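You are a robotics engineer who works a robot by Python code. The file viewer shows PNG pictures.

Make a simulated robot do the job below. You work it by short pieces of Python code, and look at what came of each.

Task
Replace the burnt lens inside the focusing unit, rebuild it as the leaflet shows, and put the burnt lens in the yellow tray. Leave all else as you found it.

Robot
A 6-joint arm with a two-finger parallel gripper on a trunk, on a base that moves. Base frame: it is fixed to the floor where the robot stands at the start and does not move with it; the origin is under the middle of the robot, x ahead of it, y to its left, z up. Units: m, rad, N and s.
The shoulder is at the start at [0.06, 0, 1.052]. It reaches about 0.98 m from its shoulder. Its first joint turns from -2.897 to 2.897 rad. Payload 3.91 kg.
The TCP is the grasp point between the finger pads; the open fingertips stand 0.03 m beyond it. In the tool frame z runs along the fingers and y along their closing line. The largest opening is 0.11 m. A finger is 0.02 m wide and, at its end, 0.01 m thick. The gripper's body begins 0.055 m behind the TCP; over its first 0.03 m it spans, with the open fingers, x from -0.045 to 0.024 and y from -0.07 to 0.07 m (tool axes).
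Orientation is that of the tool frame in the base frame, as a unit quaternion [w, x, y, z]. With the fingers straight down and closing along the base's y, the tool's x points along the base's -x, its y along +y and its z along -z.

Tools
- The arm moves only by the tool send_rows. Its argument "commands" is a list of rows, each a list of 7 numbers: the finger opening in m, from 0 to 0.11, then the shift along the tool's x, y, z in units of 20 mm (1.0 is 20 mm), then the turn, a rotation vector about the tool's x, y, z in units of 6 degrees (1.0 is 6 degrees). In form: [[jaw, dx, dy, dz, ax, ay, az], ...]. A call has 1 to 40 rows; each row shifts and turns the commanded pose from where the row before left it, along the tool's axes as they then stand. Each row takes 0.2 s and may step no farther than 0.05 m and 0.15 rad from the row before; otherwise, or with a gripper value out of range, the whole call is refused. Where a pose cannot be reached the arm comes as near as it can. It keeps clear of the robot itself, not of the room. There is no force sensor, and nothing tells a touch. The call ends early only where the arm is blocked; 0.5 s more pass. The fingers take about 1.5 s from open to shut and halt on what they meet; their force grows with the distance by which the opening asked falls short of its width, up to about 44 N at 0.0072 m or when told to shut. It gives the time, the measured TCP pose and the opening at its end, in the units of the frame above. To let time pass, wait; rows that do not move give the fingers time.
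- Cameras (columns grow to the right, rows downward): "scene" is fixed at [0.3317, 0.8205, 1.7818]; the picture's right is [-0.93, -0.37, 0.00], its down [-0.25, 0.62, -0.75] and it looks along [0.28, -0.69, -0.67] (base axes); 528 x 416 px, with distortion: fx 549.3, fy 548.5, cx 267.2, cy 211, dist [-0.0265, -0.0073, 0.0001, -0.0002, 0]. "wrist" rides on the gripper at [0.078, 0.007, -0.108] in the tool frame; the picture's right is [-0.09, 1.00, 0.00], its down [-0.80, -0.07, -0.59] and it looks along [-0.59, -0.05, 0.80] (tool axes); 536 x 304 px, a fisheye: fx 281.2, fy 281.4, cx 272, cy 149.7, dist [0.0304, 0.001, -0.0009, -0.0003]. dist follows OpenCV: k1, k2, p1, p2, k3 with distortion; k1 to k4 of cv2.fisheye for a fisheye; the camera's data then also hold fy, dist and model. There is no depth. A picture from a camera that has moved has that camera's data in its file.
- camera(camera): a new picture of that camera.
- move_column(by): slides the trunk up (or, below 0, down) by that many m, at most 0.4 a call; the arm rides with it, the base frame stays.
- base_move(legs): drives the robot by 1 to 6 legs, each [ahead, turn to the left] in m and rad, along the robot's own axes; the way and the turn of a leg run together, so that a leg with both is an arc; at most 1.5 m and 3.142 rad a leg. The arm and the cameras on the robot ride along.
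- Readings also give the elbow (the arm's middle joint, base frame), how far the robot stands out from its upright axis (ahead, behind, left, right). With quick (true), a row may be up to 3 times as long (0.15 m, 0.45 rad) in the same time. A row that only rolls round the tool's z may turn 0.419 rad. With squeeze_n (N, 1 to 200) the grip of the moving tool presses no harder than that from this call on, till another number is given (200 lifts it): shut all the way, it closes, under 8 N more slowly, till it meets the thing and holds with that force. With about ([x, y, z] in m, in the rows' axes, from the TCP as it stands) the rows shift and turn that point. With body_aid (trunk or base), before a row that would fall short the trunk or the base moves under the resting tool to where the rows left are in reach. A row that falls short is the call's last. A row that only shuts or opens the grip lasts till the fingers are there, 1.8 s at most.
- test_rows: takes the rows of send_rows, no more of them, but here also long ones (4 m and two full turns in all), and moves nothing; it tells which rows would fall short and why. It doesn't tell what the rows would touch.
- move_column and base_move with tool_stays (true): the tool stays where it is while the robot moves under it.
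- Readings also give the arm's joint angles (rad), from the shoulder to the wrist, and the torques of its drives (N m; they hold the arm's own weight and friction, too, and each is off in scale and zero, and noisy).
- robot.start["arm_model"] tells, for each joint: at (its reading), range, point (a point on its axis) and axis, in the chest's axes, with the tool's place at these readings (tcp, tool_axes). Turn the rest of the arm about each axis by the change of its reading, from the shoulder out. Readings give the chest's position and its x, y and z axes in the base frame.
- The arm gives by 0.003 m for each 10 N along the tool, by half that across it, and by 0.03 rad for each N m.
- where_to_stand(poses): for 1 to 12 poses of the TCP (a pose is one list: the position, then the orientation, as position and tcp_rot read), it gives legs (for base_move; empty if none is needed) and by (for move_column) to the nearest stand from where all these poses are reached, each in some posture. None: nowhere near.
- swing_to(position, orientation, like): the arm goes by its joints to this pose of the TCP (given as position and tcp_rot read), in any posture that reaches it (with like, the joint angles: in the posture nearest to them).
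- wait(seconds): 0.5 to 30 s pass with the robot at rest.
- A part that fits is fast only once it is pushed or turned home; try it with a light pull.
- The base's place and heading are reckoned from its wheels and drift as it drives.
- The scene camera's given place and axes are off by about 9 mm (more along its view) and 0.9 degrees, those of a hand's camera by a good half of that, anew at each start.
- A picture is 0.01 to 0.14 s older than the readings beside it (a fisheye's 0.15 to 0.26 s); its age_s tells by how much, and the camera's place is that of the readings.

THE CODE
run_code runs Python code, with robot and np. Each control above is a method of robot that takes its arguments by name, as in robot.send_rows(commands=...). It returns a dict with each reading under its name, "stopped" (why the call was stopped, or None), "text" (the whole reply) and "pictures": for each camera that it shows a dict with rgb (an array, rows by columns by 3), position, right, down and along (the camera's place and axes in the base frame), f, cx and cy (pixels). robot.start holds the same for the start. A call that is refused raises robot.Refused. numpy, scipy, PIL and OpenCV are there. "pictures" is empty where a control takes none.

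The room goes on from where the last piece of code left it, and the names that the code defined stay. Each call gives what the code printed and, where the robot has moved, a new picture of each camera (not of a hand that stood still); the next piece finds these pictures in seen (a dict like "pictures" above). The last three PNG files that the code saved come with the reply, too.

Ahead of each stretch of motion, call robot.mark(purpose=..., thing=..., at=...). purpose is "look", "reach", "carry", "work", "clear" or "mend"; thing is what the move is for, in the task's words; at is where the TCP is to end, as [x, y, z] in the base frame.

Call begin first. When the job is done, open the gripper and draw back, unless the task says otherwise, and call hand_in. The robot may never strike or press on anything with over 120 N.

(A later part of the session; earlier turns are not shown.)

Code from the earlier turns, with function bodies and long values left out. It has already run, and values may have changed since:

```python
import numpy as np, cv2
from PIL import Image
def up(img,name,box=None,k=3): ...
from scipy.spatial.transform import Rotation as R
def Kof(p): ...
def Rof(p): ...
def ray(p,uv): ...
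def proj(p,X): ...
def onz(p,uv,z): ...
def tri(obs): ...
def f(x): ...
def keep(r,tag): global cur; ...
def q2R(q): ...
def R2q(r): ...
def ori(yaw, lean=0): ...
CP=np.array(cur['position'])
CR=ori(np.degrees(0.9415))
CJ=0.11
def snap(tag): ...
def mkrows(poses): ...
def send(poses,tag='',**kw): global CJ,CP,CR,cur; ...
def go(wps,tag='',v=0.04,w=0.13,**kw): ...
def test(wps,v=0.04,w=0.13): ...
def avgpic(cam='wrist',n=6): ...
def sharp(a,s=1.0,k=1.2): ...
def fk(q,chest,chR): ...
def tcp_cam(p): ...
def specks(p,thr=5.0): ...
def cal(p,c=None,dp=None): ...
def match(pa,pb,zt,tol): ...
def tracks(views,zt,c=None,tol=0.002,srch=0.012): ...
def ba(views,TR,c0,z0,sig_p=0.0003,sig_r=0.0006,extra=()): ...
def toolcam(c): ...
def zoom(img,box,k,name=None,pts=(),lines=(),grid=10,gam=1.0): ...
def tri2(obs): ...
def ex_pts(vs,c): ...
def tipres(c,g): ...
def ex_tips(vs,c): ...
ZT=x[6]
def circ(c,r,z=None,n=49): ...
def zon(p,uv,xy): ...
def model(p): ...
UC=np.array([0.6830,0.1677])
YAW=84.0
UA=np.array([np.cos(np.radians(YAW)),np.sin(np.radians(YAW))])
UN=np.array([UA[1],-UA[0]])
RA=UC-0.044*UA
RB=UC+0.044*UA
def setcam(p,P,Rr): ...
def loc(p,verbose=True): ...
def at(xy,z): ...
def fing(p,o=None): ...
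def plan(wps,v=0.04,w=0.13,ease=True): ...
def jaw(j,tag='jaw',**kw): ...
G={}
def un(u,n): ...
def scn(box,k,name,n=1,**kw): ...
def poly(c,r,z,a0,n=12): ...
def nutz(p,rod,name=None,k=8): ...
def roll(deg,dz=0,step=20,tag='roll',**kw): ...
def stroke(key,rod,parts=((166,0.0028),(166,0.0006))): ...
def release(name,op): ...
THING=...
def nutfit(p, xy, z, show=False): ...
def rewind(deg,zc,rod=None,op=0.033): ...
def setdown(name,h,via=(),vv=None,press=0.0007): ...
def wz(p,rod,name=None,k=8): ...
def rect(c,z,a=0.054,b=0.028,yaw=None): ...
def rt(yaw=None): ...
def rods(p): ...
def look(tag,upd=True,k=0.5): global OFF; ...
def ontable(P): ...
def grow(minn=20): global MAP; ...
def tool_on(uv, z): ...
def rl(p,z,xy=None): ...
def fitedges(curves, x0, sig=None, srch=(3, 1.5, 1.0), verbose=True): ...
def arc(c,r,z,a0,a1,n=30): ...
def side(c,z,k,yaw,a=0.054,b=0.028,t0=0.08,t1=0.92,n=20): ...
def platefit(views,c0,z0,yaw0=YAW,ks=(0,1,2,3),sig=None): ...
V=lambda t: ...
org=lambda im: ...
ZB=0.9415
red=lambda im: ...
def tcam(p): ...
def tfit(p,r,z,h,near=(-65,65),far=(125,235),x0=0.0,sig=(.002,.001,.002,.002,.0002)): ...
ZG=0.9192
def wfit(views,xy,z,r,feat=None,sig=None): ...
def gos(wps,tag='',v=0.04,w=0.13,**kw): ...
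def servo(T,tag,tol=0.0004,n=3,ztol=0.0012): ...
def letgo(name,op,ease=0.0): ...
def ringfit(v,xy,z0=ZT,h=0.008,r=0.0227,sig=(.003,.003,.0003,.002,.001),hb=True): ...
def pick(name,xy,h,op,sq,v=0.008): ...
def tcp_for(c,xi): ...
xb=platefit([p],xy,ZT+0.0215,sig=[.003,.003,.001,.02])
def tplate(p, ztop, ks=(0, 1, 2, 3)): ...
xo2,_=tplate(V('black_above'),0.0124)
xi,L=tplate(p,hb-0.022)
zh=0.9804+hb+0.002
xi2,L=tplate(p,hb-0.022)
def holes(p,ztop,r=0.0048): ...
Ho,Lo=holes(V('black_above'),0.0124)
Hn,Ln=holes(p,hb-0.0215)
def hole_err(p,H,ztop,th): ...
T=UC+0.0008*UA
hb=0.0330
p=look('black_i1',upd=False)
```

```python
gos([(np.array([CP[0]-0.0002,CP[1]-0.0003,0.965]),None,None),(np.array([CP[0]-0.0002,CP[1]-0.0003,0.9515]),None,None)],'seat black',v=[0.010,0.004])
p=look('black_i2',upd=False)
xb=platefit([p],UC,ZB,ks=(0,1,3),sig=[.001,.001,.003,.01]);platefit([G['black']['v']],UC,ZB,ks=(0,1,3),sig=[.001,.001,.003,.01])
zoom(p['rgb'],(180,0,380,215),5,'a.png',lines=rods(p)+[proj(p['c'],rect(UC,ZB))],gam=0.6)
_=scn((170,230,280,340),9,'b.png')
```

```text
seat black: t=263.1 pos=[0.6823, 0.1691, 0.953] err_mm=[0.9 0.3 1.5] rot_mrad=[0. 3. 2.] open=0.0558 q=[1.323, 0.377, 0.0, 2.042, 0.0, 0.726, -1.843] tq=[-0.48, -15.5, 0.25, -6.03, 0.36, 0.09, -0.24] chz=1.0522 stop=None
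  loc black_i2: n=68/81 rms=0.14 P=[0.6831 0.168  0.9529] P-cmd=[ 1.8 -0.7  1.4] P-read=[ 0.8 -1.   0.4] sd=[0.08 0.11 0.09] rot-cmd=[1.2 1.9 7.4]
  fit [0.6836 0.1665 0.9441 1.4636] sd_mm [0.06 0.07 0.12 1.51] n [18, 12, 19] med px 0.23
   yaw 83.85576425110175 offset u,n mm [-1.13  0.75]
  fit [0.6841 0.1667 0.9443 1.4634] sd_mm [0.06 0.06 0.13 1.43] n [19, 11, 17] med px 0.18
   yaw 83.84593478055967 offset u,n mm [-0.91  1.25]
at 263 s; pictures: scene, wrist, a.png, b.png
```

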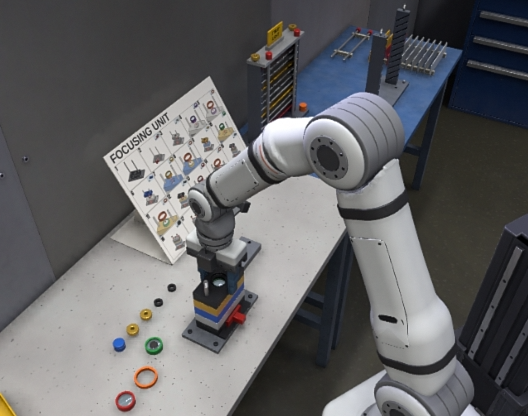

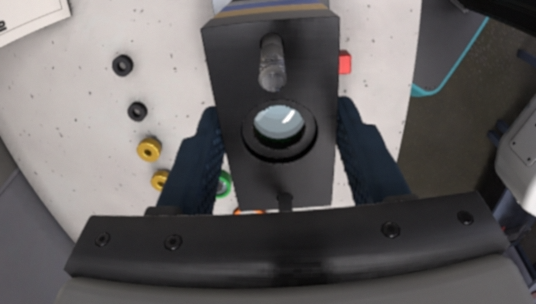

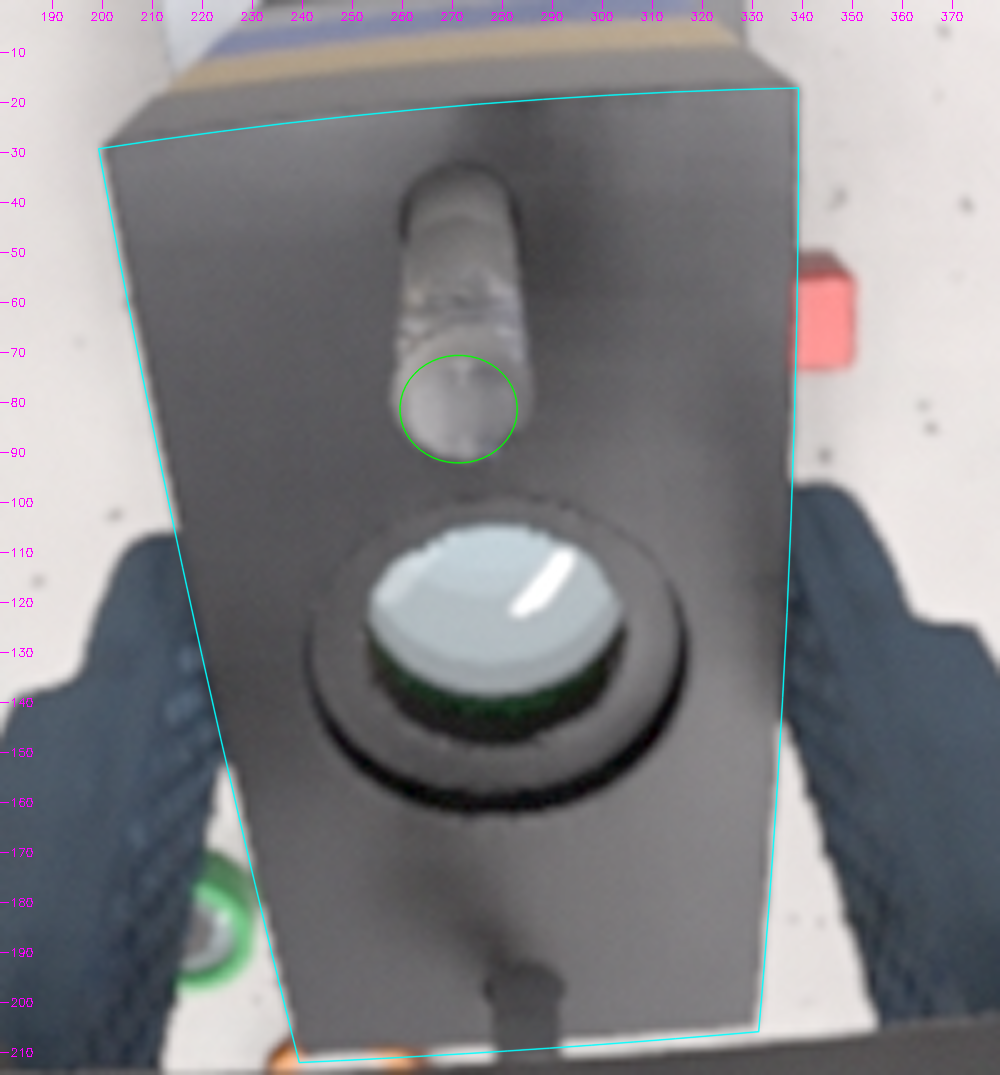

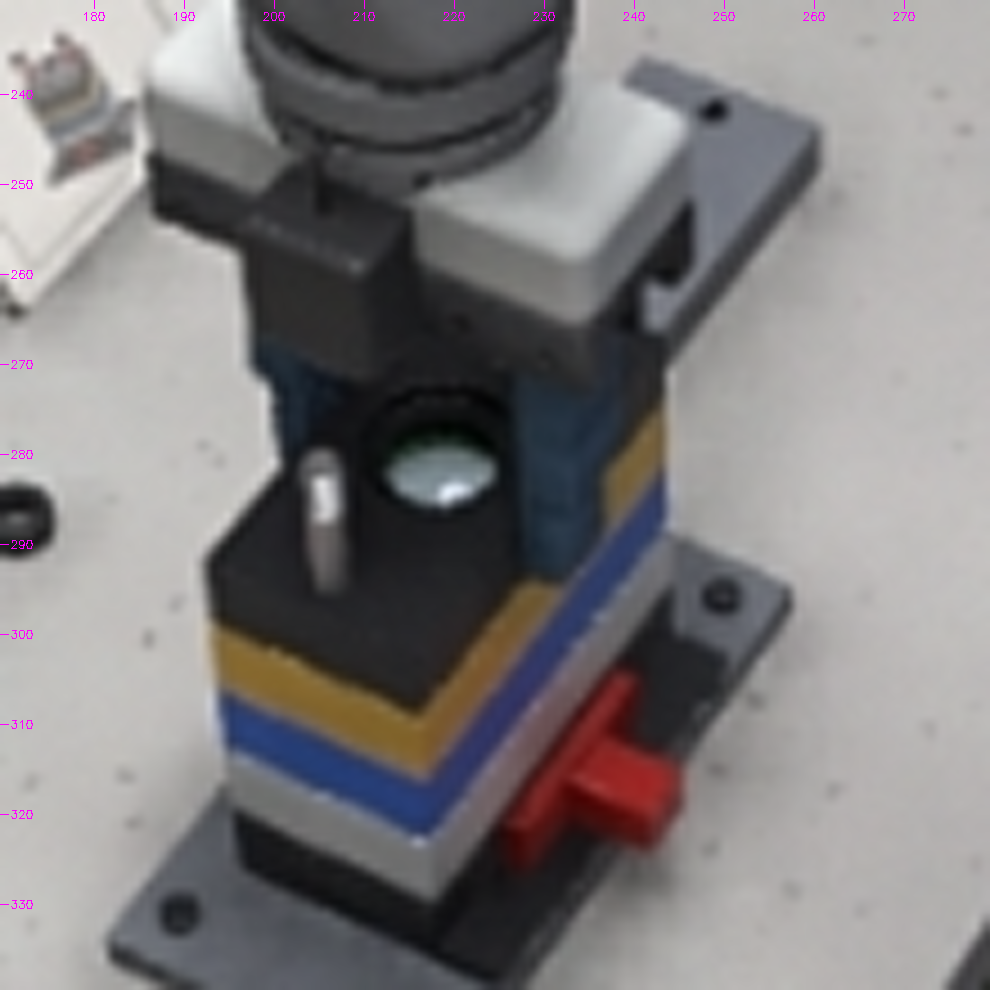

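```python
def servo(T,tag,tol=0.0006,n=2,ztol=0.0015):
    p=look(tag,upd=False)
    for i in range(n):
        e=np.array(T)-p['P']
        if np.hypot(e[0],e[1])<tol and abs(e[2])<ztol: break
        if abs(e[2])<ztol: e[2]=0
        send([(CP+e*0.8,CR,CJ)]*2,'trim')
        p=look(tag+str(i),upd=False)
    print('   left mm',np.round((np.array(T)-p['P'])*1000,2))
    return p
p=letgo('black',0.07,0.001)
def seatfit(v,z):
    return fitedges([(v['c'],lambda x:arc(x,x[2],z,-10,178),lambda im:im.mean(2),1)],[*UC,0.0186],sig=[.001,.001,.0001],srch=(2,1.2,1))
def seatfit(v,z,show=None):
    # centre of the dark far wall of the lens seat
    c=v['c'];a=np.radians(np.linspace(15,155,25));rr=np.arange(0.0150,0.021,0.0001)
    P=np.stack([UC[0]+np.outer(np.cos(a),rr),UC[1]+np.outer(np.sin(a),rr),np.full((len(a),len(rr)),z)],-1)
    U=proj(c,P.reshape(-1,3)).reshape(len(a),len(rr),2).astype(np.float32)
    S=cv2.remap(c['rgb'].astype(np.float32).mean(2),U[...,0],U[...,1],cv2.INTER_CUBIC)
    d=np.clip(np.gradient(S,axis=1),0,None)**3;rad=(d*rr).sum(1)/d.sum(1)
    co=np.linalg.lstsq(np.c_[np.cos(a),np.sin(a)],rad-0.0184,rcond=None)[0];print('seat offset mm',co*1000);return co
seatfit(p,ZB);seatfit(V('black_a'),ZB);seatfit(V('black_c'),ZB)
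robot.mark(purpose='reach',thing=THING['red'],at=[*G['red']['xy'],0.856])
OFF=np.array([-0.0005,0.0003,-0.0005]);xy=G['red']['xy']
gos([(CP+[0,0,0.03],None,None),(at(UC,1.024),None,0.05),(at(un(0.12,0.025),1.022),None,None),(at(un(0.24,0.048),0.95),None,None),(at(xy,0.895),None,None),(at(xy,ZT+0.05),None,None)],'to red',v=[0.02,0.03,0.04,0.04,0.04,0.016])
p=look('red_p')
x,L=ringfit(p,xy,h=0.014,r=0.0177);xy=x[:2]
zoom(p['rgb'],(210,50,350,180),5,'a.png',lines=L,gam=0.8)
```

```text
let go black: t=263.8 pos=[0.6835, 0.1679, 0.9516] err_mm=[ 2.1 -0.9 -0.9] rot_mrad=[1. 1. 2.] open=0.0699 q=[1.323, 0.379, 0.0, 2.042, 0.0, 0.723, -1.843] tq=[-0.66, -17.21, 0.46, -6.03, -0.02, -0.11, 0.0] chz=1.0521 stop=None
  loc black_go: n=67/79 rms=0.15 P=[0.6833 0.1678 0.9517] P-cmd=[ 1.9 -1.  -0.8] P-read=[-0.3 -0.5  0.3] sd=[0.08 0.1  0.09] rot-cmd=[2.7 2.9 7. ]
seat offset mm [-0.2842 -0.7058]
seat offset mm [ 0.0205 -0.4848]
seat offset mm [ 0.2176 -0.3657]
to red: t=267.2 pos=[0.7606, 0.4222, 0.8701] err_mm=[0.2 0.3 0.5] rot_mrad=[0. 0. 2.] open=0.0498 q=[0.773, 0.62, 0.0, 1.911, 0.0, 0.611, -1.293] tq=[-0.47, -21.46, 0.44, -5.21, 0.11, -0.05, -0.09] chz=1.0521 stop=None
  loc red_p: n=51/78 rms=0.31 P=[0.7596 0.4227 0.8696] P-cmd=[-0.8  0.8 -0. ] P-read=[-1.   0.1  0.3] sd=[0.05 0.05 0.04] rot-cmd=[ 1.2 -0.8  6.2]
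  fit [0.7598 0.4221 0.8191 0.0137 0.0177] sd_mm [0.06 0.17 0.3  0.18 0.06] n [30, 30, 30] med px 0.09
at 267 s; pictures: scene, wrist, a.png
```

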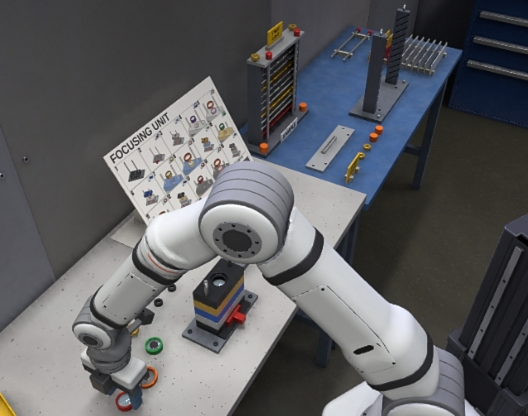

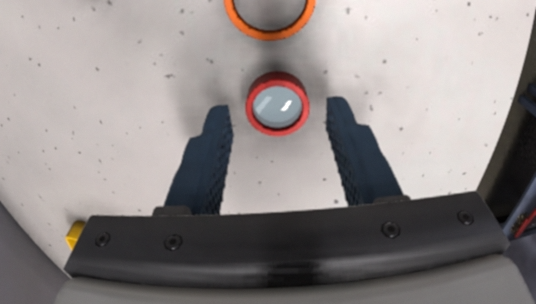

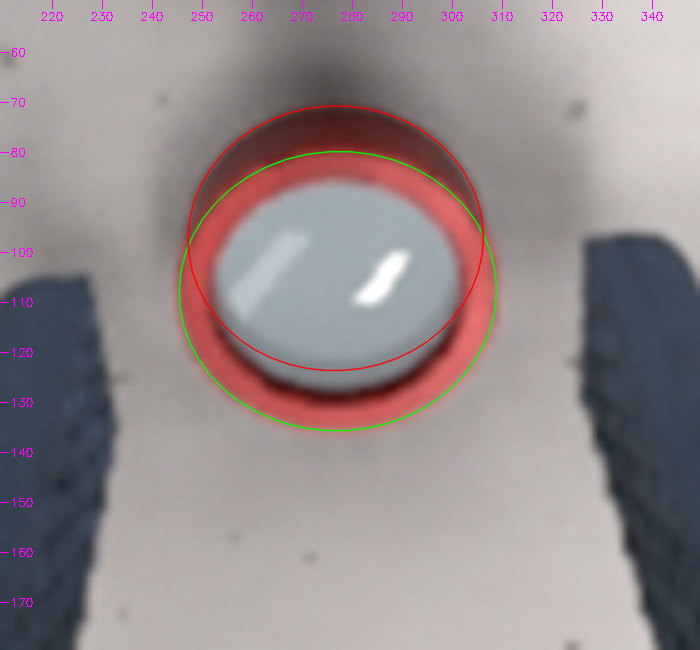

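```python
p=pick('red',xy,0.0372,0.048,20)
hh=p['P'][2]-ZT
xi,L=tfit(p,0.0177,hh-0.014,0.014,x0=0,sig=(.002,.001,.0002,.0005,.0002))
A=zoom(p['rgb'],(210,50,350,180),6,lines=L,gam=0.8)
LC1=np.array([0.6828,0.1675])
robot.mark(purpose='carry',thing=THING['red'],at=[*LC1,ZB-0.005+hh])
T=tcp_for(LC1,xi);zh=ZB+hh+0.0022
OFF=np.array([0.0012,0.0,-0.0002])
gos([(CP+[0,0,0.04],None,None),(at(un(0.22,0.045),0.96),None,None),(at(un(0.10,0.02),1.033),None,None),(at(un(0.01,0),1.031),None,None),(at(T,1.012),None,None),(at(T,zh+0.012),None,None),(at(T,zh),None,None)],'carry red',v=[0.025,0.04,0.04,0.04,0.03,0.02,0.009])
p=servo([*T,zh],'red_h',tol=0.0005)
xi2,L=tfit(p,0.0177,xi[2],0.014,x0=xi[0],sig=(.002,.001,.0002,.0005,.0002))
B=zoom(p['rgb'],(210,50,350,180),6,lines=L+[proj(p['c'],circ(LC1,0.0185,ZB))],gam=0.6)
Image.fromarray(np.hstack([A,B])).save('a.png');print(T,zh,hh)
```

```text
down red: t=268.2 pos=[0.7613, 0.423, 0.8555] err_mm=[ 1.3  1.7 -0.6] rot_mrad=[0. 0. 2.] open=0.048 q=[0.773, 0.648, 0.0, 1.909, 0.0, 0.583, -1.293] tq=[-0.49, -20.76, 0.48, -4.92, 0.07, -0.07, -0.06] chz=1.0521 stop=None
  loc red_p2: n=46/75 rms=0.31 P=[0.76   0.4225 0.8552] P-cmd=[-0.1  1.2 -0.9] P-read=[-1.1 -0.3 -0. ] sd=[0.04 0.04 0.04] rot-cmd=[1.5 0.6 6.5]
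   off [-0.1 -0.4  1.1]
grip red: t=269.6 pos=[0.7592, 0.4227, 0.8557] err_mm=[-0.8  1.4 -0.4] rot_mrad=[-3.  3.  2.] open=0.0346 q=[0.773, 0.648, 0.0, 1.911, -0.002, 0.583, -1.292] tq=[-0.53, -21.49, 0.45, -5.12, 0.03, -0.08, -0.07] chz=1.0521 stop=None
  loc red_p3: n=47/77 rms=0.33 P=[0.7597 0.4226 0.8545] P-cmd=[-0.4  1.3 -1.7] P-read=[-0.   0.1 -0.4] sd=[0.04 0.04 0.04] rot-cmd=[1.  0.9 6.7]
  fit [0.0003 0.     0.0214 0.0138 0.0177] sd_mm [0.13 0.06 0.2  0.21 0.05] n [30, 29, 30] med px 0.17
carry red: t=273.0 pos=[0.6829, 0.1689, 0.9771] err_mm=[ 1.3  1.1 -2.1] rot_mrad=[0. 0. 2.] open=0.0346 q=[1.323, 0.332, 0.0, 2.025, -0.002, 0.785, -1.841] tq=[-0.1, -16.59, 0.25, -6.55, 0.03, -0.14, -0.12] chz=1.0521 stop=None
  loc red_h: n=80/91 rms=0.18 P=[0.6825 0.1684 0.9779] P-cmd=[ 0.9  0.6 -1.4] P-read=[-0.8 -0.2  0.3] sd=[0.09 0.13 0.1 ] rot-cmd=[0.4 2.  7.7]
trim: t=273.6 pos=[0.6822, 0.1676, 0.9773] err_mm=[ 0.3  0.3 -1.9] rot_mrad=[0. 0. 2.] open=0.0346 q=[1.325, 0.333, 0.0, 2.023, -0.002, 0.785, -1.843] tq=[-0.48, -16.31, 0.29, -6.67, 0.07, 0.01, -0.06] chz=1.0521 stop=None
  loc red_h0: n=73/89 rms=0.17 P=[0.6827 0.168  0.9776] P-cmd=[ 0.8  0.6 -1.6] P-read=[-0.7  0.6  0.5] sd=[0.1  0.13 0.11] rot-cmd=[1.9 2.  7.5]
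   left mm [ 0.14 -0.14  1.41]
  fit [0.0004 0.0001 0.0213 0.0135 0.0179] sd_mm [0.13 0.06 0.2  0.19 0.05] n [30, 30, 30] med px 0.18
[0.6828 0.1678] 0.9790466385529316 0.03534663855293163
at 274 s; pictures: scene, wrist, a.png
```

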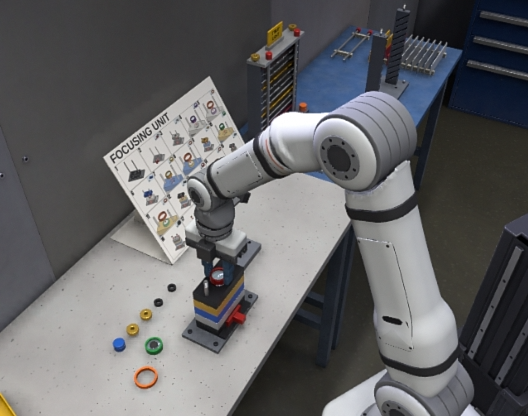

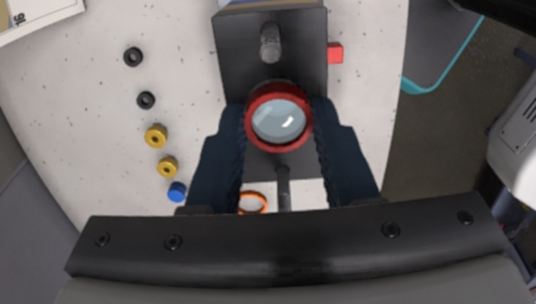

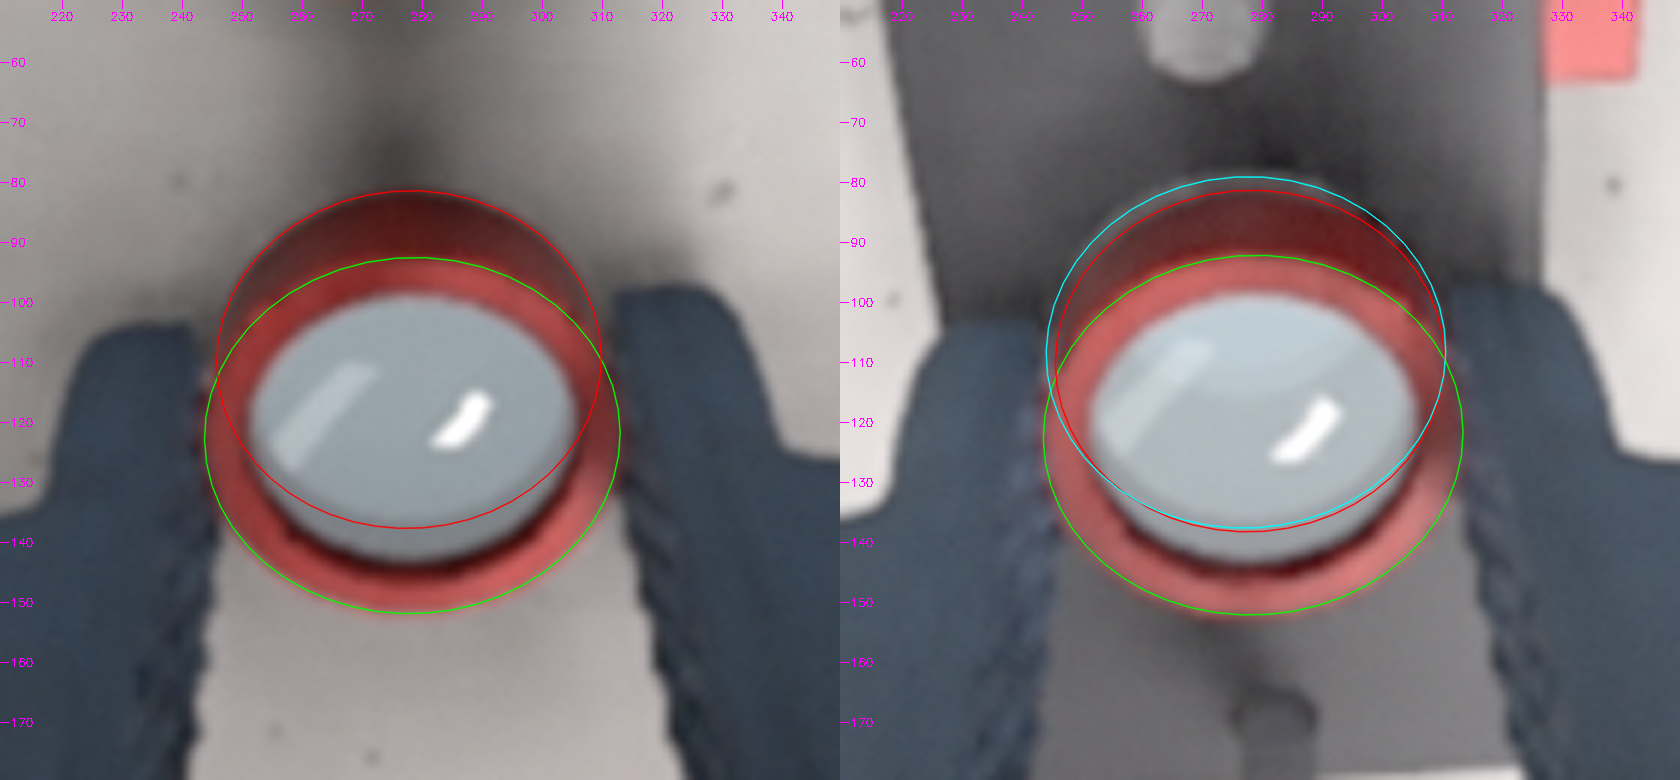

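```python
gos([(np.array([CP[0],CP[1],0.9702]),None,None)],'seat red',v=0.003)
p=look('red_in',upd=False);print('above seat mm',(p['P'][2]-(ZB-0.005+hh))*1000)
xi2,L=tfit(p,0.0177,xi[2],0.009,x0=xi[0],sig=(.002,.001,.0002,.0005,.0002))
A=zoom(p['rgb'],(210,50,350,180),6,lines=[proj(p['c'],circ(UC,0.0178,ZB+0.009))],gam=0.6)
v=G['red']['v'];B=zoom(v['rgb'],(210,50,350,180),6,lines=[proj(v['c'],circ(UC,0.0178,ZB+0.009))],gam=0.6)
Image.fromarray(np.hstack([A,B])).save('a.png')
```

```text
seat red: t=274.8 pos=[0.6821, 0.1676, 0.971] err_mm=[0.2 0.3 0.8] rot_mrad=[0. 0. 2.] open=0.0346 q=[1.325, 0.344, 0.0, 2.026, 0.0, 0.77, -1.845] tq=[-0.26, -14.33, 0.41, -4.66, 0.02, -0.08, -0.06] chz=1.0522 stop=None
  loc red_in: n=73/89 rms=0.12 P=[0.6829 0.1671 0.9715] P-cmd=[ 1.1 -0.3  1.3] P-read=[ 0.6 -0.5  0.4] sd=[0.09 0.12 0.09] rot-cmd=[1.3 1.2 8.1]
above seat mm -0.2996788156119923
  fit [ 0.0003 -0.      0.0213  0.0103  0.0179] sd_mm [0.13 0.07 0.2  0.22 0.05] n [30, 28, 30] med px 0.2
at 275 s; pictures: scene, wrist, a.png
```

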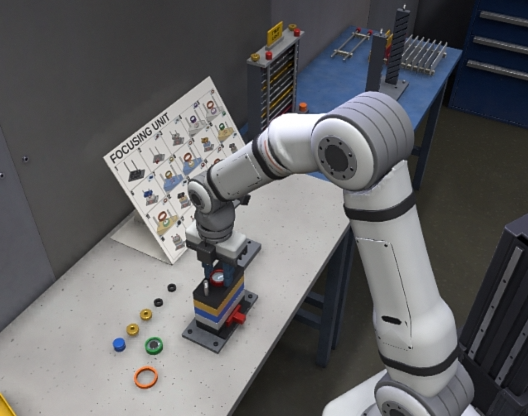

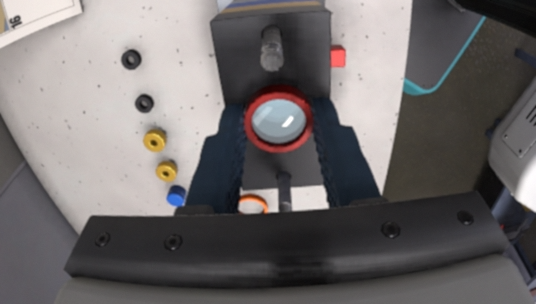

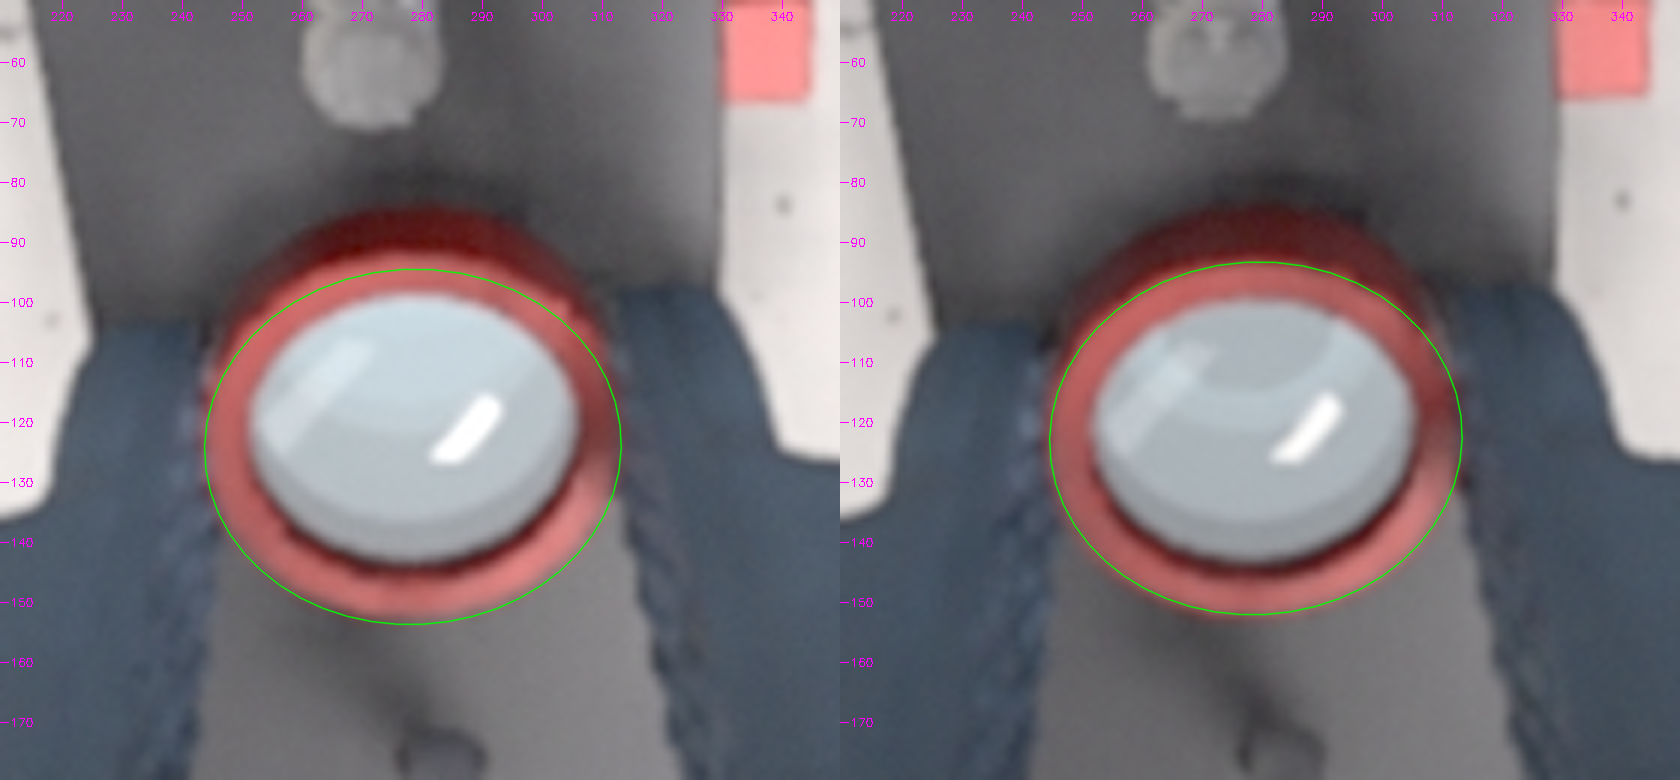

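```python
p=letgo('red',0.049,0.0022)
x,L=ringfit(p,LC1,z0=ZB,h=0.009,r=0.0178,sig=(.003,.003,.0001,.0002,.0002));LC1=x[:2]
A=zoom(p['rgb'],(210,50,350,180),6,lines=L,gam=0.6)
robot.mark(purpose='reach',thing=THING['ring1'],at=[*G['ring1']['xy'],0.851])
OFF=np.array([0.0003,0.0012,-0.0005]);xy=G['ring1']['xy']
gos([(CP+[0,0,0.02],None,None),(at(UC,1.024),None,0.058),(at(un(0.11,0.03),1.022),None,None),(at(un(0.195,0.05),0.96),None,None),(at(xy,0.89),None,None),(at(xy,ZT+0.044),None,None)],'to ring1',v=[0.015,0.03,0.04,0.04,0.04,0.016])
p=look('ring1_p')
x,L=ringfit(p,xy);xy=x[:2]
p=pick('ring1',xy,0.0325,0.056,18)
hh=p['P'][2]-ZT
xi,L=tfit(p,0.0227,hh-0.0077,0.0077,x0=0,sig=(.002,.001,.0002,.0005,.0002))
B=zoom(p['rgb'],(210,50,350,180),6,lines=L,gam=0.8)
Image.fromarray(np.hstack([A,B])).save('a.png');print(hh)
```

```text
let go red: t=275.5 pos=[0.682, 0.1675, 0.9711] err_mm=[ 0.1  0.2 -1.3] rot_mrad=[0. 0. 2.] open=0.0485 q=[1.325, 0.344, 0.0, 2.028, 0.0, 0.771, -1.845] tq=[-0.53, -15.95, 0.38, -5.94, -0.02, -0.12, -0.02] chz=1.0521 stop=None
  loc red_go: n=69/85 rms=0.12 P=[0.6829 0.167  0.9716] P-cmd=[ 1.  -0.4 -0.8] P-read=[ 0.6 -0.5  0.3] sd=[0.09 0.12 0.1 ] rot-cmd=[2.  0.7 8.1]
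  fit [0.6828 0.1659 0.9415 0.0097 0.0177] sd_mm [0.06 0.1  0.1  0.17 0.05] n [30, 30, 30] med px 0.19
to ring1: t=278.7 pos=[0.7545, 0.3633, 0.8611] err_mm=[ 2.1  1.8 -2.5] rot_mrad=[0. 0. 2.] open=0.0576 q=[0.892, 0.616, 0.0, 1.953, 0.0, 0.572, -1.412] tq=[-0.52, -21.03, 0.42, -5.29, 0.04, -0.03, -0.04] chz=1.0521 stop=None
  loc ring1_p: n=65/79 rms=0.25 P=[0.7537 0.3621 0.8613] P-cmd=[ 1.3  0.6 -2.3] P-read=[-1.6 -0.6  0.8] sd=[0.04 0.04 0.03] rot-cmd=[1.9 0.7 6.8]
  fit [0.7526 0.3627 0.8191 0.0073 0.0226] sd_mm [0.06 0.18 0.3  0.19 0.08] n [30, 30, 30] med px 0.14
down ring1: t=279.3 pos=[0.7527, 0.363, 0.8515] err_mm=[ 0.9  1.1 -1.1] rot_mrad=[0. 0. 2.] open=0.0555 q=[0.89, 0.635, 0.0, 1.958, 0.0, 0.548, -1.41] tq=[-0.24, -20.81, 0.61, -5.45, 0.02, -0.08, -0.12] chz=1.0521 stop=None
  loc ring1_p2: n=58/67 rms=0.25 P=[0.7527 0.3632 0.8508] P-cmd=[ 1.   1.2 -1.8] P-read=[-0.4  0.2 -0.3] sd=[0.04 0.03 0.03] rot-cmd=[1.5 0.4 6.3]
   off [-0.1 -0.5  0.8]
grip ring1: t=280.3 pos=[0.7525, 0.3628, 0.8513] err_mm=[ 0.7  0.9 -1.3] rot_mrad=[0. 0. 2.] open=0.0447 q=[0.89, 0.635, 0.0, 1.958, 0.0, 0.546, -1.41] tq=[-0.56, -20.08, 0.28, -5.3, 0.03, -0.08, -0.05] chz=1.0521 stop=None
  loc ring1_p3: n=60/72 rms=0.27 P=[0.7524 0.3629 0.8491] P-cmd=[ 0.6  1.  -3.5] P-read=[-0.6  0.1 -1.8] sd=[0.04 0.03 0.03] rot-cmd=[ 2.  -0.4  6.5]
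  fit [0.0006 0.     0.0223 0.0074 0.0226] sd_mm [0.13 0.05 0.2  0.21 0.05] n [30, 30, 30] med px 0.14
0.029971029349540657
at 280 s; pictures: scene, wrist, a.png
```

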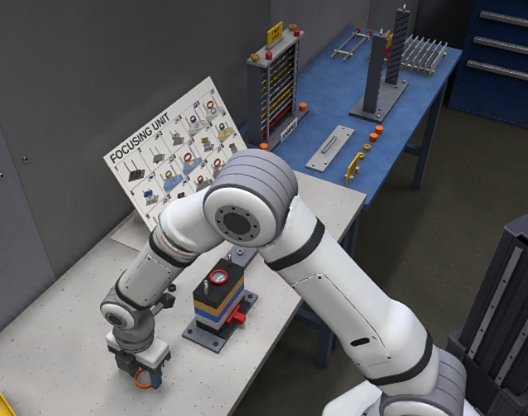

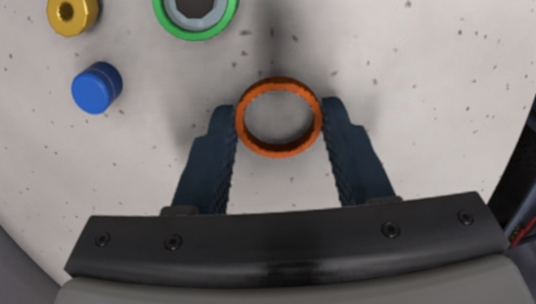

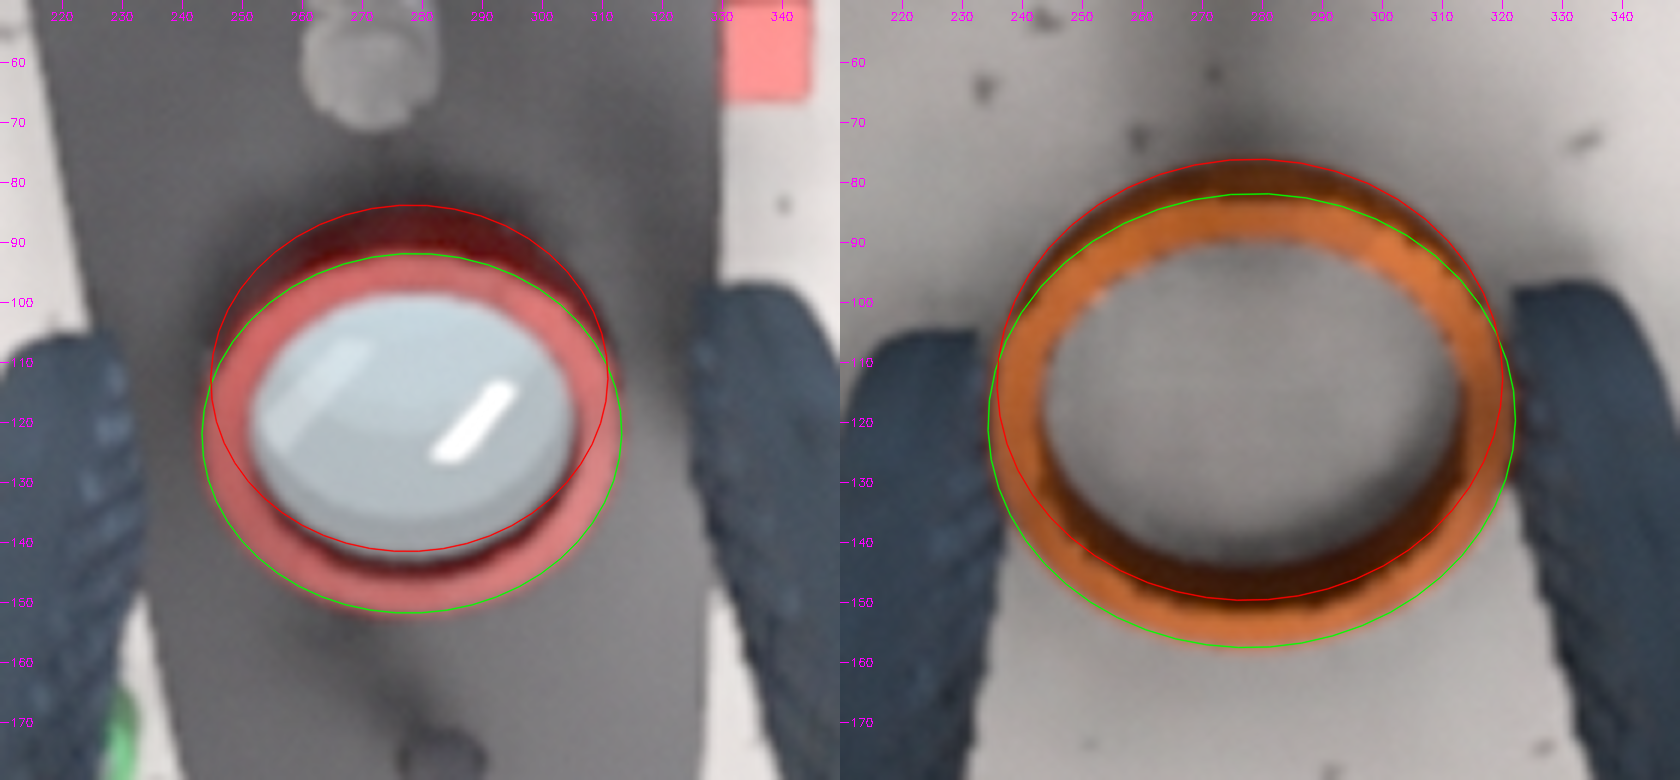

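```python
LC1=np.array([0.6828,0.1669])
robot.mark(purpose='carry',thing=THING['ring1'],at=[*LC1,ZB+hh])
T=tcp_for(LC1,xi);zh=ZB+0.009+hh+0.0025
OFF=np.array([0.0011,0.0,-0.0005])
gos([(CP+[0,0,0.04],None,None),(at(un(0.19,0.048),0.96),None,None),(at(un(0.10,0.025),1.028),None,None),(at(un(0.01,0),1.026),None,None),(at(T,1.01),None,None),(at(T,zh+0.012),None,None),(at(T,zh),None,None)],'carry ring1',v=[0.025,0.04,0.04,0.04,0.03,0.02,0.009])
p=servo([*T,zh],'ring1_h',tol=0.0005)
A=zoom(p['rgb'],(210,50,350,180),6,lines=[proj(p['c'],circ(LC1,0.0177,ZB+0.009))],gam=0.7)
gos([(np.array([CP[0],CP[1],ZB+hh-0.0003]),None,None)],'seat ring1',v=0.003)
p=look('ring1_in',upd=False);print('above seat mm',(p['P'][2]-ZB-hh)*1000)
B=zoom(p['rgb'],(210,50,350,180),6,lines=[proj(p['c'],circ(UC,0.0226,ZB+0.008))],gam=0.7)
Image.fromarray(np.hstack([A,B])).save('a.png')
```

```text
carry ring1: t=283.7 pos=[0.6832, 0.1686, 0.984] err_mm=[1.4 1.1 0.5] rot_mrad=[0. 0. 2.] open=0.0447 q=[1.323, 0.328, 0.0, 2.016, 0.0, 0.798, -1.843] tq=[-0.4, -16.8, 0.33, -6.33, 0.07, -0.03, -0.11] chz=1.0521 stop=None
  loc ring1_h: n=75/88 rms=0.14 P=[0.6846 0.1678 0.9821] P-cmd=[ 2.8  0.3 -1.4] P-read=[ 0.4 -0.8 -1. ] sd=[0.1  0.13 0.11] rot-cmd=[-0.2  1.3  7.8]
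trim: t=284.1 pos=[0.6828, 0.1679, 0.9826] err_mm=[ 2.4  0.7 -0.9] rot_mrad=[0. 0. 2.] open=0.0447 q=[1.325, 0.326, 0.0, 2.018, 0.0, 0.798, -1.845] tq=[-0.17, -17.01, 0.44, -6.42, 0.03, -0.09, -0.12] chz=1.0521 stop=None
  loc ring1_h0: n=74/83 rms=0.12 P=[0.6834 0.1672 0.9823] P-cmd=[ 3.  -0.  -1.2] P-read=[ 0.4  0.1 -0.4] sd=[0.1  0.12 0.11] rot-cmd=[2.  1.5 7.7]
trim: t=284.6 pos=[0.6818, 0.1677, 0.9815] err_mm=[ 1.8  0.3 -2. ] rot_mrad=[0. 0. 2.] open=0.0447 q=[1.325, 0.323, 0.0, 2.025, 0.0, 0.794, -1.845] tq=[-0.52, -16.8, 0.6, -6.79, 0.01, 0.1, -0.1] chz=1.0521 stop=None
  loc ring1_h1: n=79/87 rms=0.17 P=[0.6819 0.1672 0.9818] P-cmd=[ 1.9 -0.3 -1.7] P-read=[ 0.1 -0.2 -0.3] sd=[0.1  0.13 0.11] rot-cmd=[3.  1.9 7.7]
   left mm [1.01 0.31 1.15]
seat ring1: t=286.1 pos=[0.6793, 0.1684, 0.9747] err_mm=[-0.7  1.   3.5] rot_mrad=[-0. -6.  5.] open=0.0449 q=[1.326, 0.333, 0.0, 2.035, 0.002, 0.768, -1.848] tq=[-0.4, -10.85, 0.6, -4.02, 0.06, -0.31, -0.15] chz=1.0519 stop=None
  loc ring1_in: n=68/82 rms=0.12 P=[0.6804 0.1675 0.9755] P-cmd=[0.4 0.  4.3] P-read=[-0.1 -0.5  1.4] sd=[0.1  0.12 0.11] rot-cmd=[-1.5 -8.   7.7]
above seat mm 4.010972081168407
at 286 s; pictures: scene, wrist, a.png
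```

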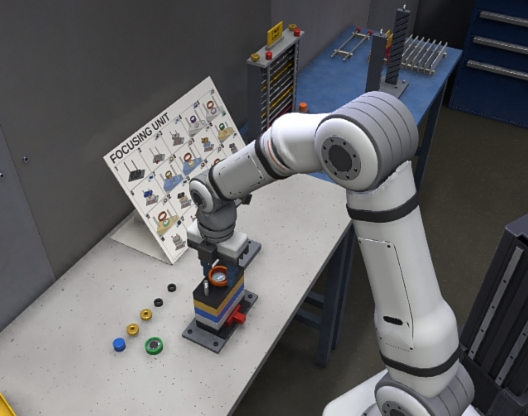

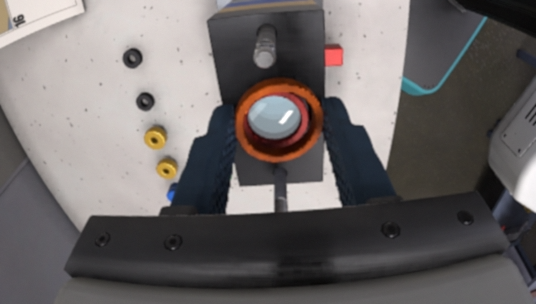

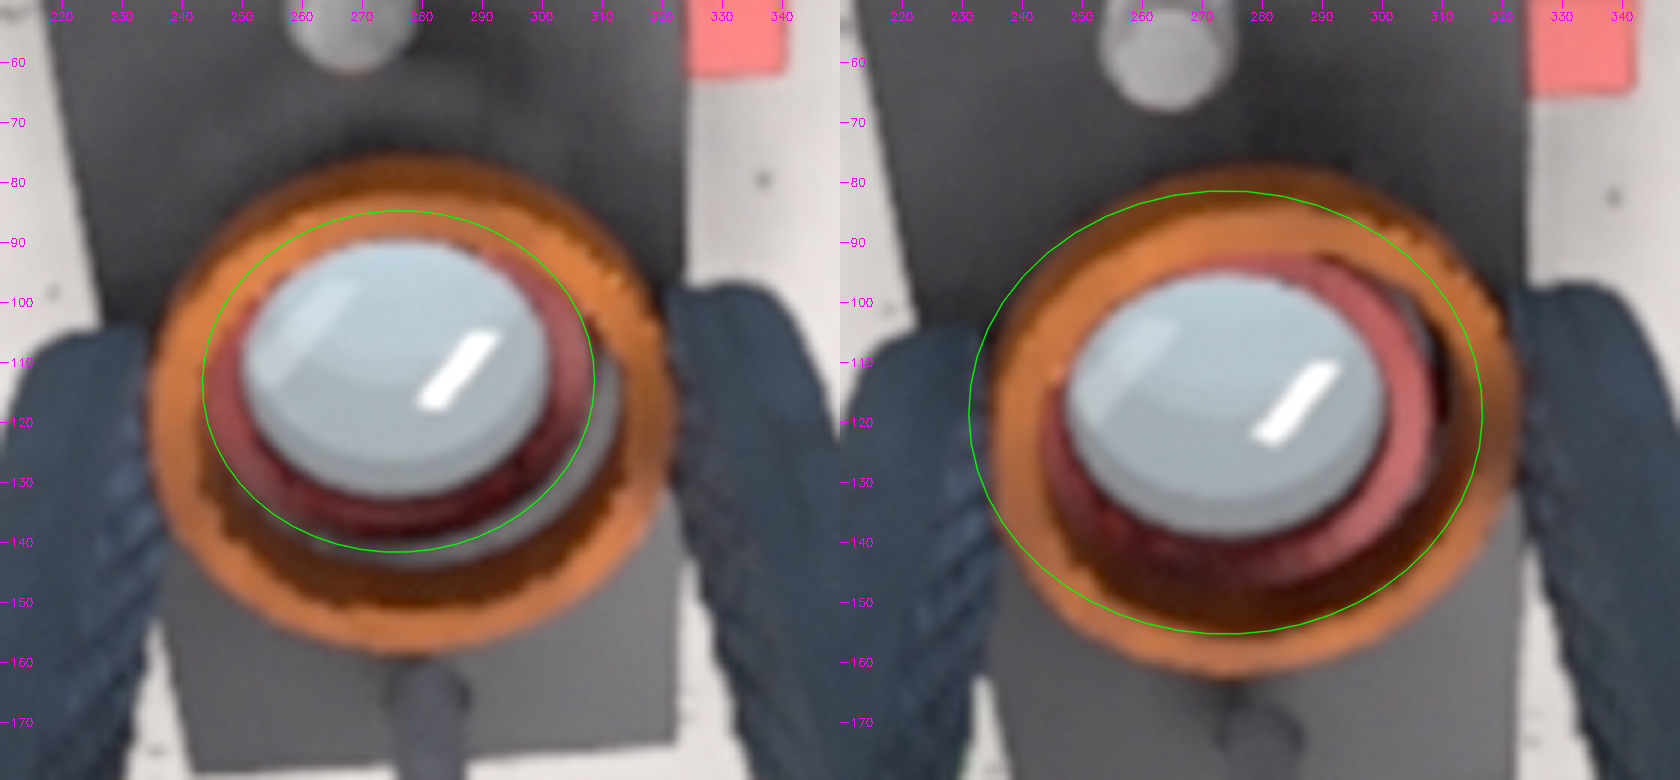

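```python
robot.mark(purpose='mend',thing=THING['ring1'],at=[*LC1,ZB+hh])
send([(CP+[0.0008,0,0.0035],CR,CJ),(CP+[0.0022,0,0.0042],CR,CJ),(CP+[0.0022,0,0.0042],CR,CJ)],'ease')
p=look('ring1_m1',upd=False)
def tiltfit(p,r,z,x0=0):
    c=tcam(p)
    def cv(x,a0,a1):
        P=arc([0,0],r,0,a0,a1);P=R.from_rotvec([x[3],x[4],0]).apply(P)+x[:3];return P
    x=fitedges([(c,lambda x:cv(x,110,250),None,0),(c,lambda x:cv(x,-65,65),None,0)],[x0,0,z,0,0],sig=[.003,.001,.003,.15,.15],srch=(4,2,1))
    return x,[proj(c,cv(x,0,360))]
xt,L=tiltfit(p,0.0226,0.020)
zoom(p['rgb'],(210,50,350,180),8,'a.png',lines=L+[proj(p['c'],circ(LC1,0.0177,ZB+0.009))],gam=0.7)
_=scn((190,245,250,305),14,'b.png')
```

```text
ease: t=286.9 pos=[0.6824, 0.1686, 0.9736] err_mm=[ 0.2  1.2 -1.8] rot_mrad=[0. 0. 2.] open=0.0445 q=[1.323, 0.339, 0.0, 2.028, 0.0, 0.775, -1.843] tq=[-0.35, -16.26, 0.29, -6.83, 0.12, -0.05, -0.12] chz=1.0526 stop=None
  loc ring1_m1: n=71/83 rms=0.15 P=[0.6822 0.1677 0.9745] P-cmd=[-0.   0.3 -0.9] P-read=[-1.  -0.9  1.1] sd=[0.09 0.12 0.1 ] rot-cmd=[ 0.8 -0.3  7.4]
  fit [-0.0001  0.0011  0.0223  0.0259  0.0784] sd_mm [ 0.34  0.08  0.65  9.29 10.72] n [20, 29] med px 0.33
at 287 s; pictures: scene, wrist, a.png, b.png
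```

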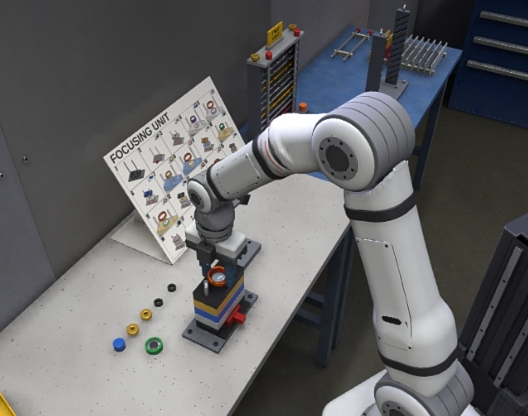

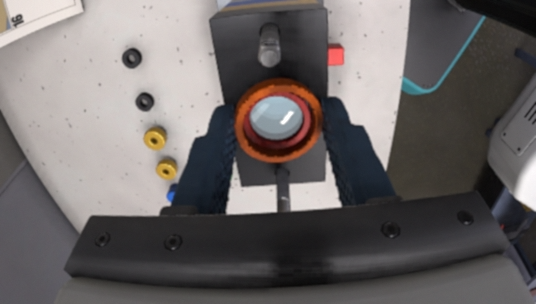

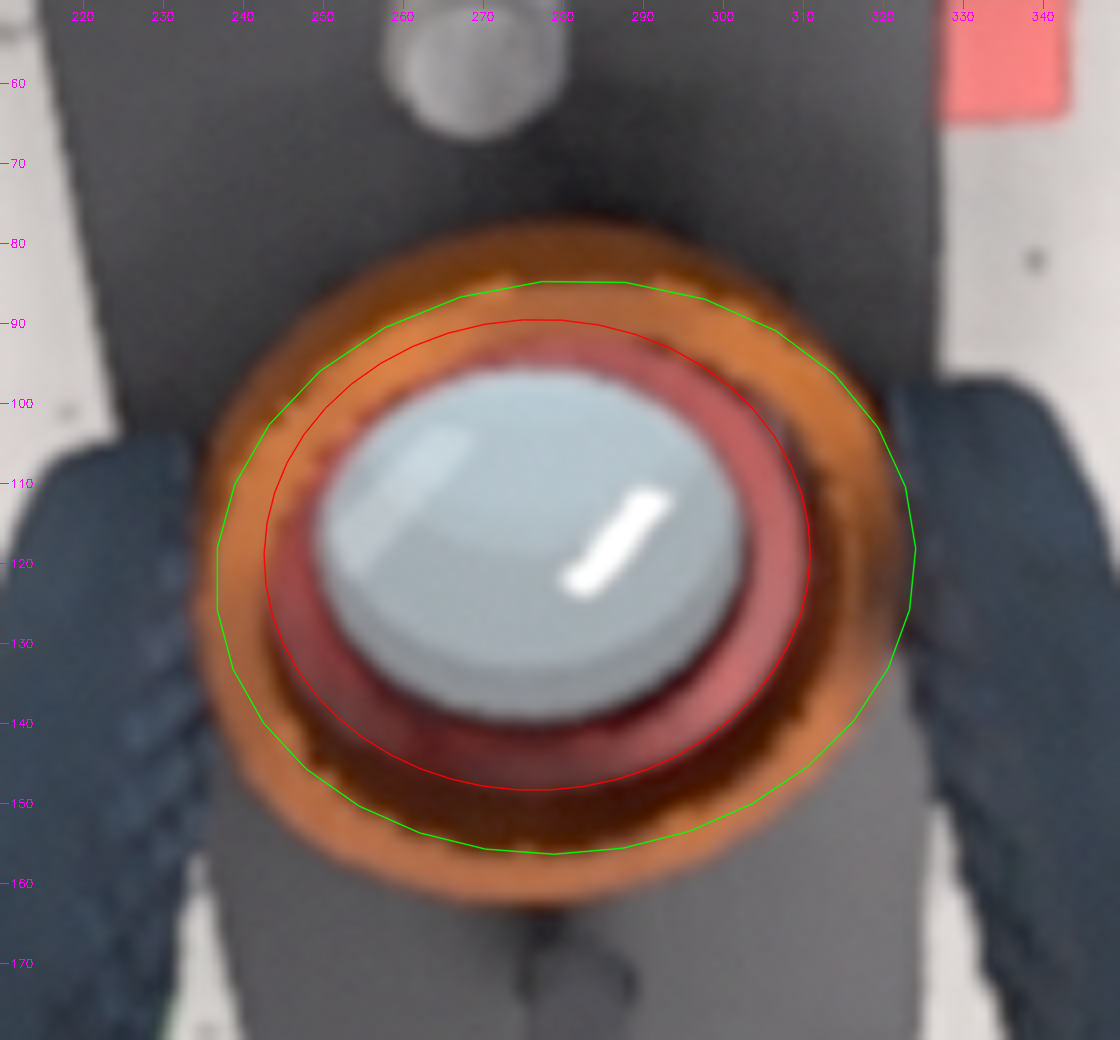

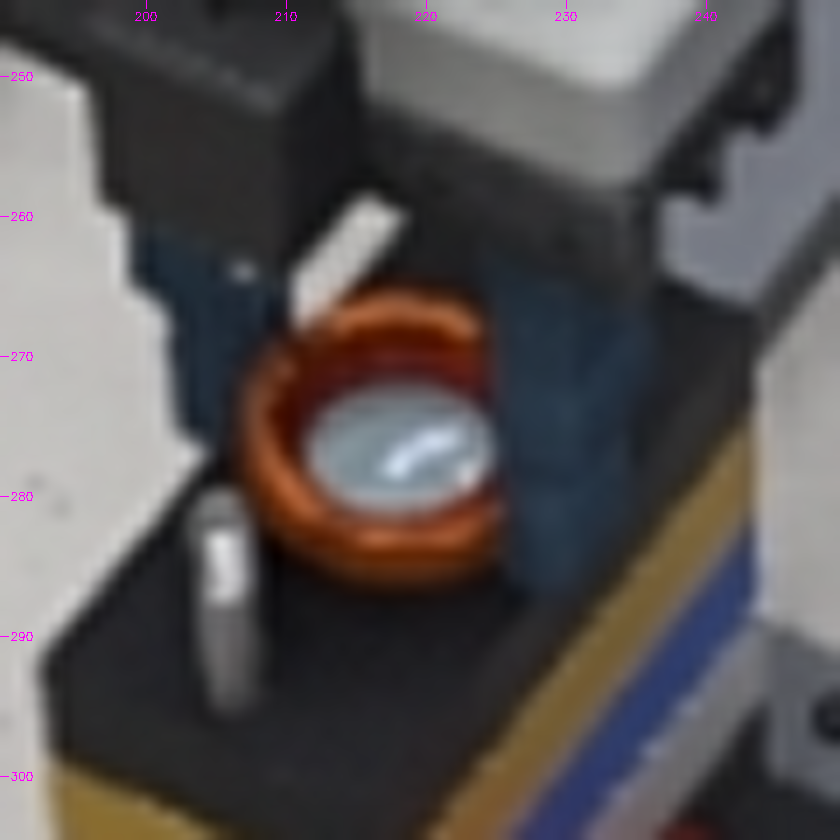

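```python
send([(CP+[0.0017,-0.0005,0.0003],CR,CJ),(CP+[0.0017,-0.0005,-0.0015],CR,CJ),(CP+[0.0015,-0.0005,-0.003],CR,CJ),(CP+[0.0015,-0.0005,-0.003],CR,CJ)],'work on')
p=look('ring1_m2',upd=False)
zoom(p['rgb'],(210,50,350,180),8,'a.png',lines=[proj(p['c'],circ(LC1,0.0177,ZB+0.009))],gam=0.7)
_=scn((190,245,250,305),14,'b.png')
```

```text
work on: t=287.8 pos=[0.6838, 0.1673, 0.9733] err_mm=[0.1 0.4 0.9] rot_mrad=[3. 3. 2.] open=0.0445 q=[1.325, 0.347, 0.0, 2.019, 0.0, 0.778, -1.845] tq=[-0.68, -15.92, 0.54, -7.32, -0.11, -0.86, -0.04] chz=1.0518 stop=None
  loc ring1_m2: n=73/82 rms=0.15 P=[0.684  0.1673 0.9731] P-cmd=[0.3 0.3 0.7] P-read=[-0.8 -0.9  0.3] sd=[0.09 0.12 0.1 ] rot-cmd=[3.  4.5 7.5]
at 288 s; pictures: scene, wrist, a.png, b.png
```

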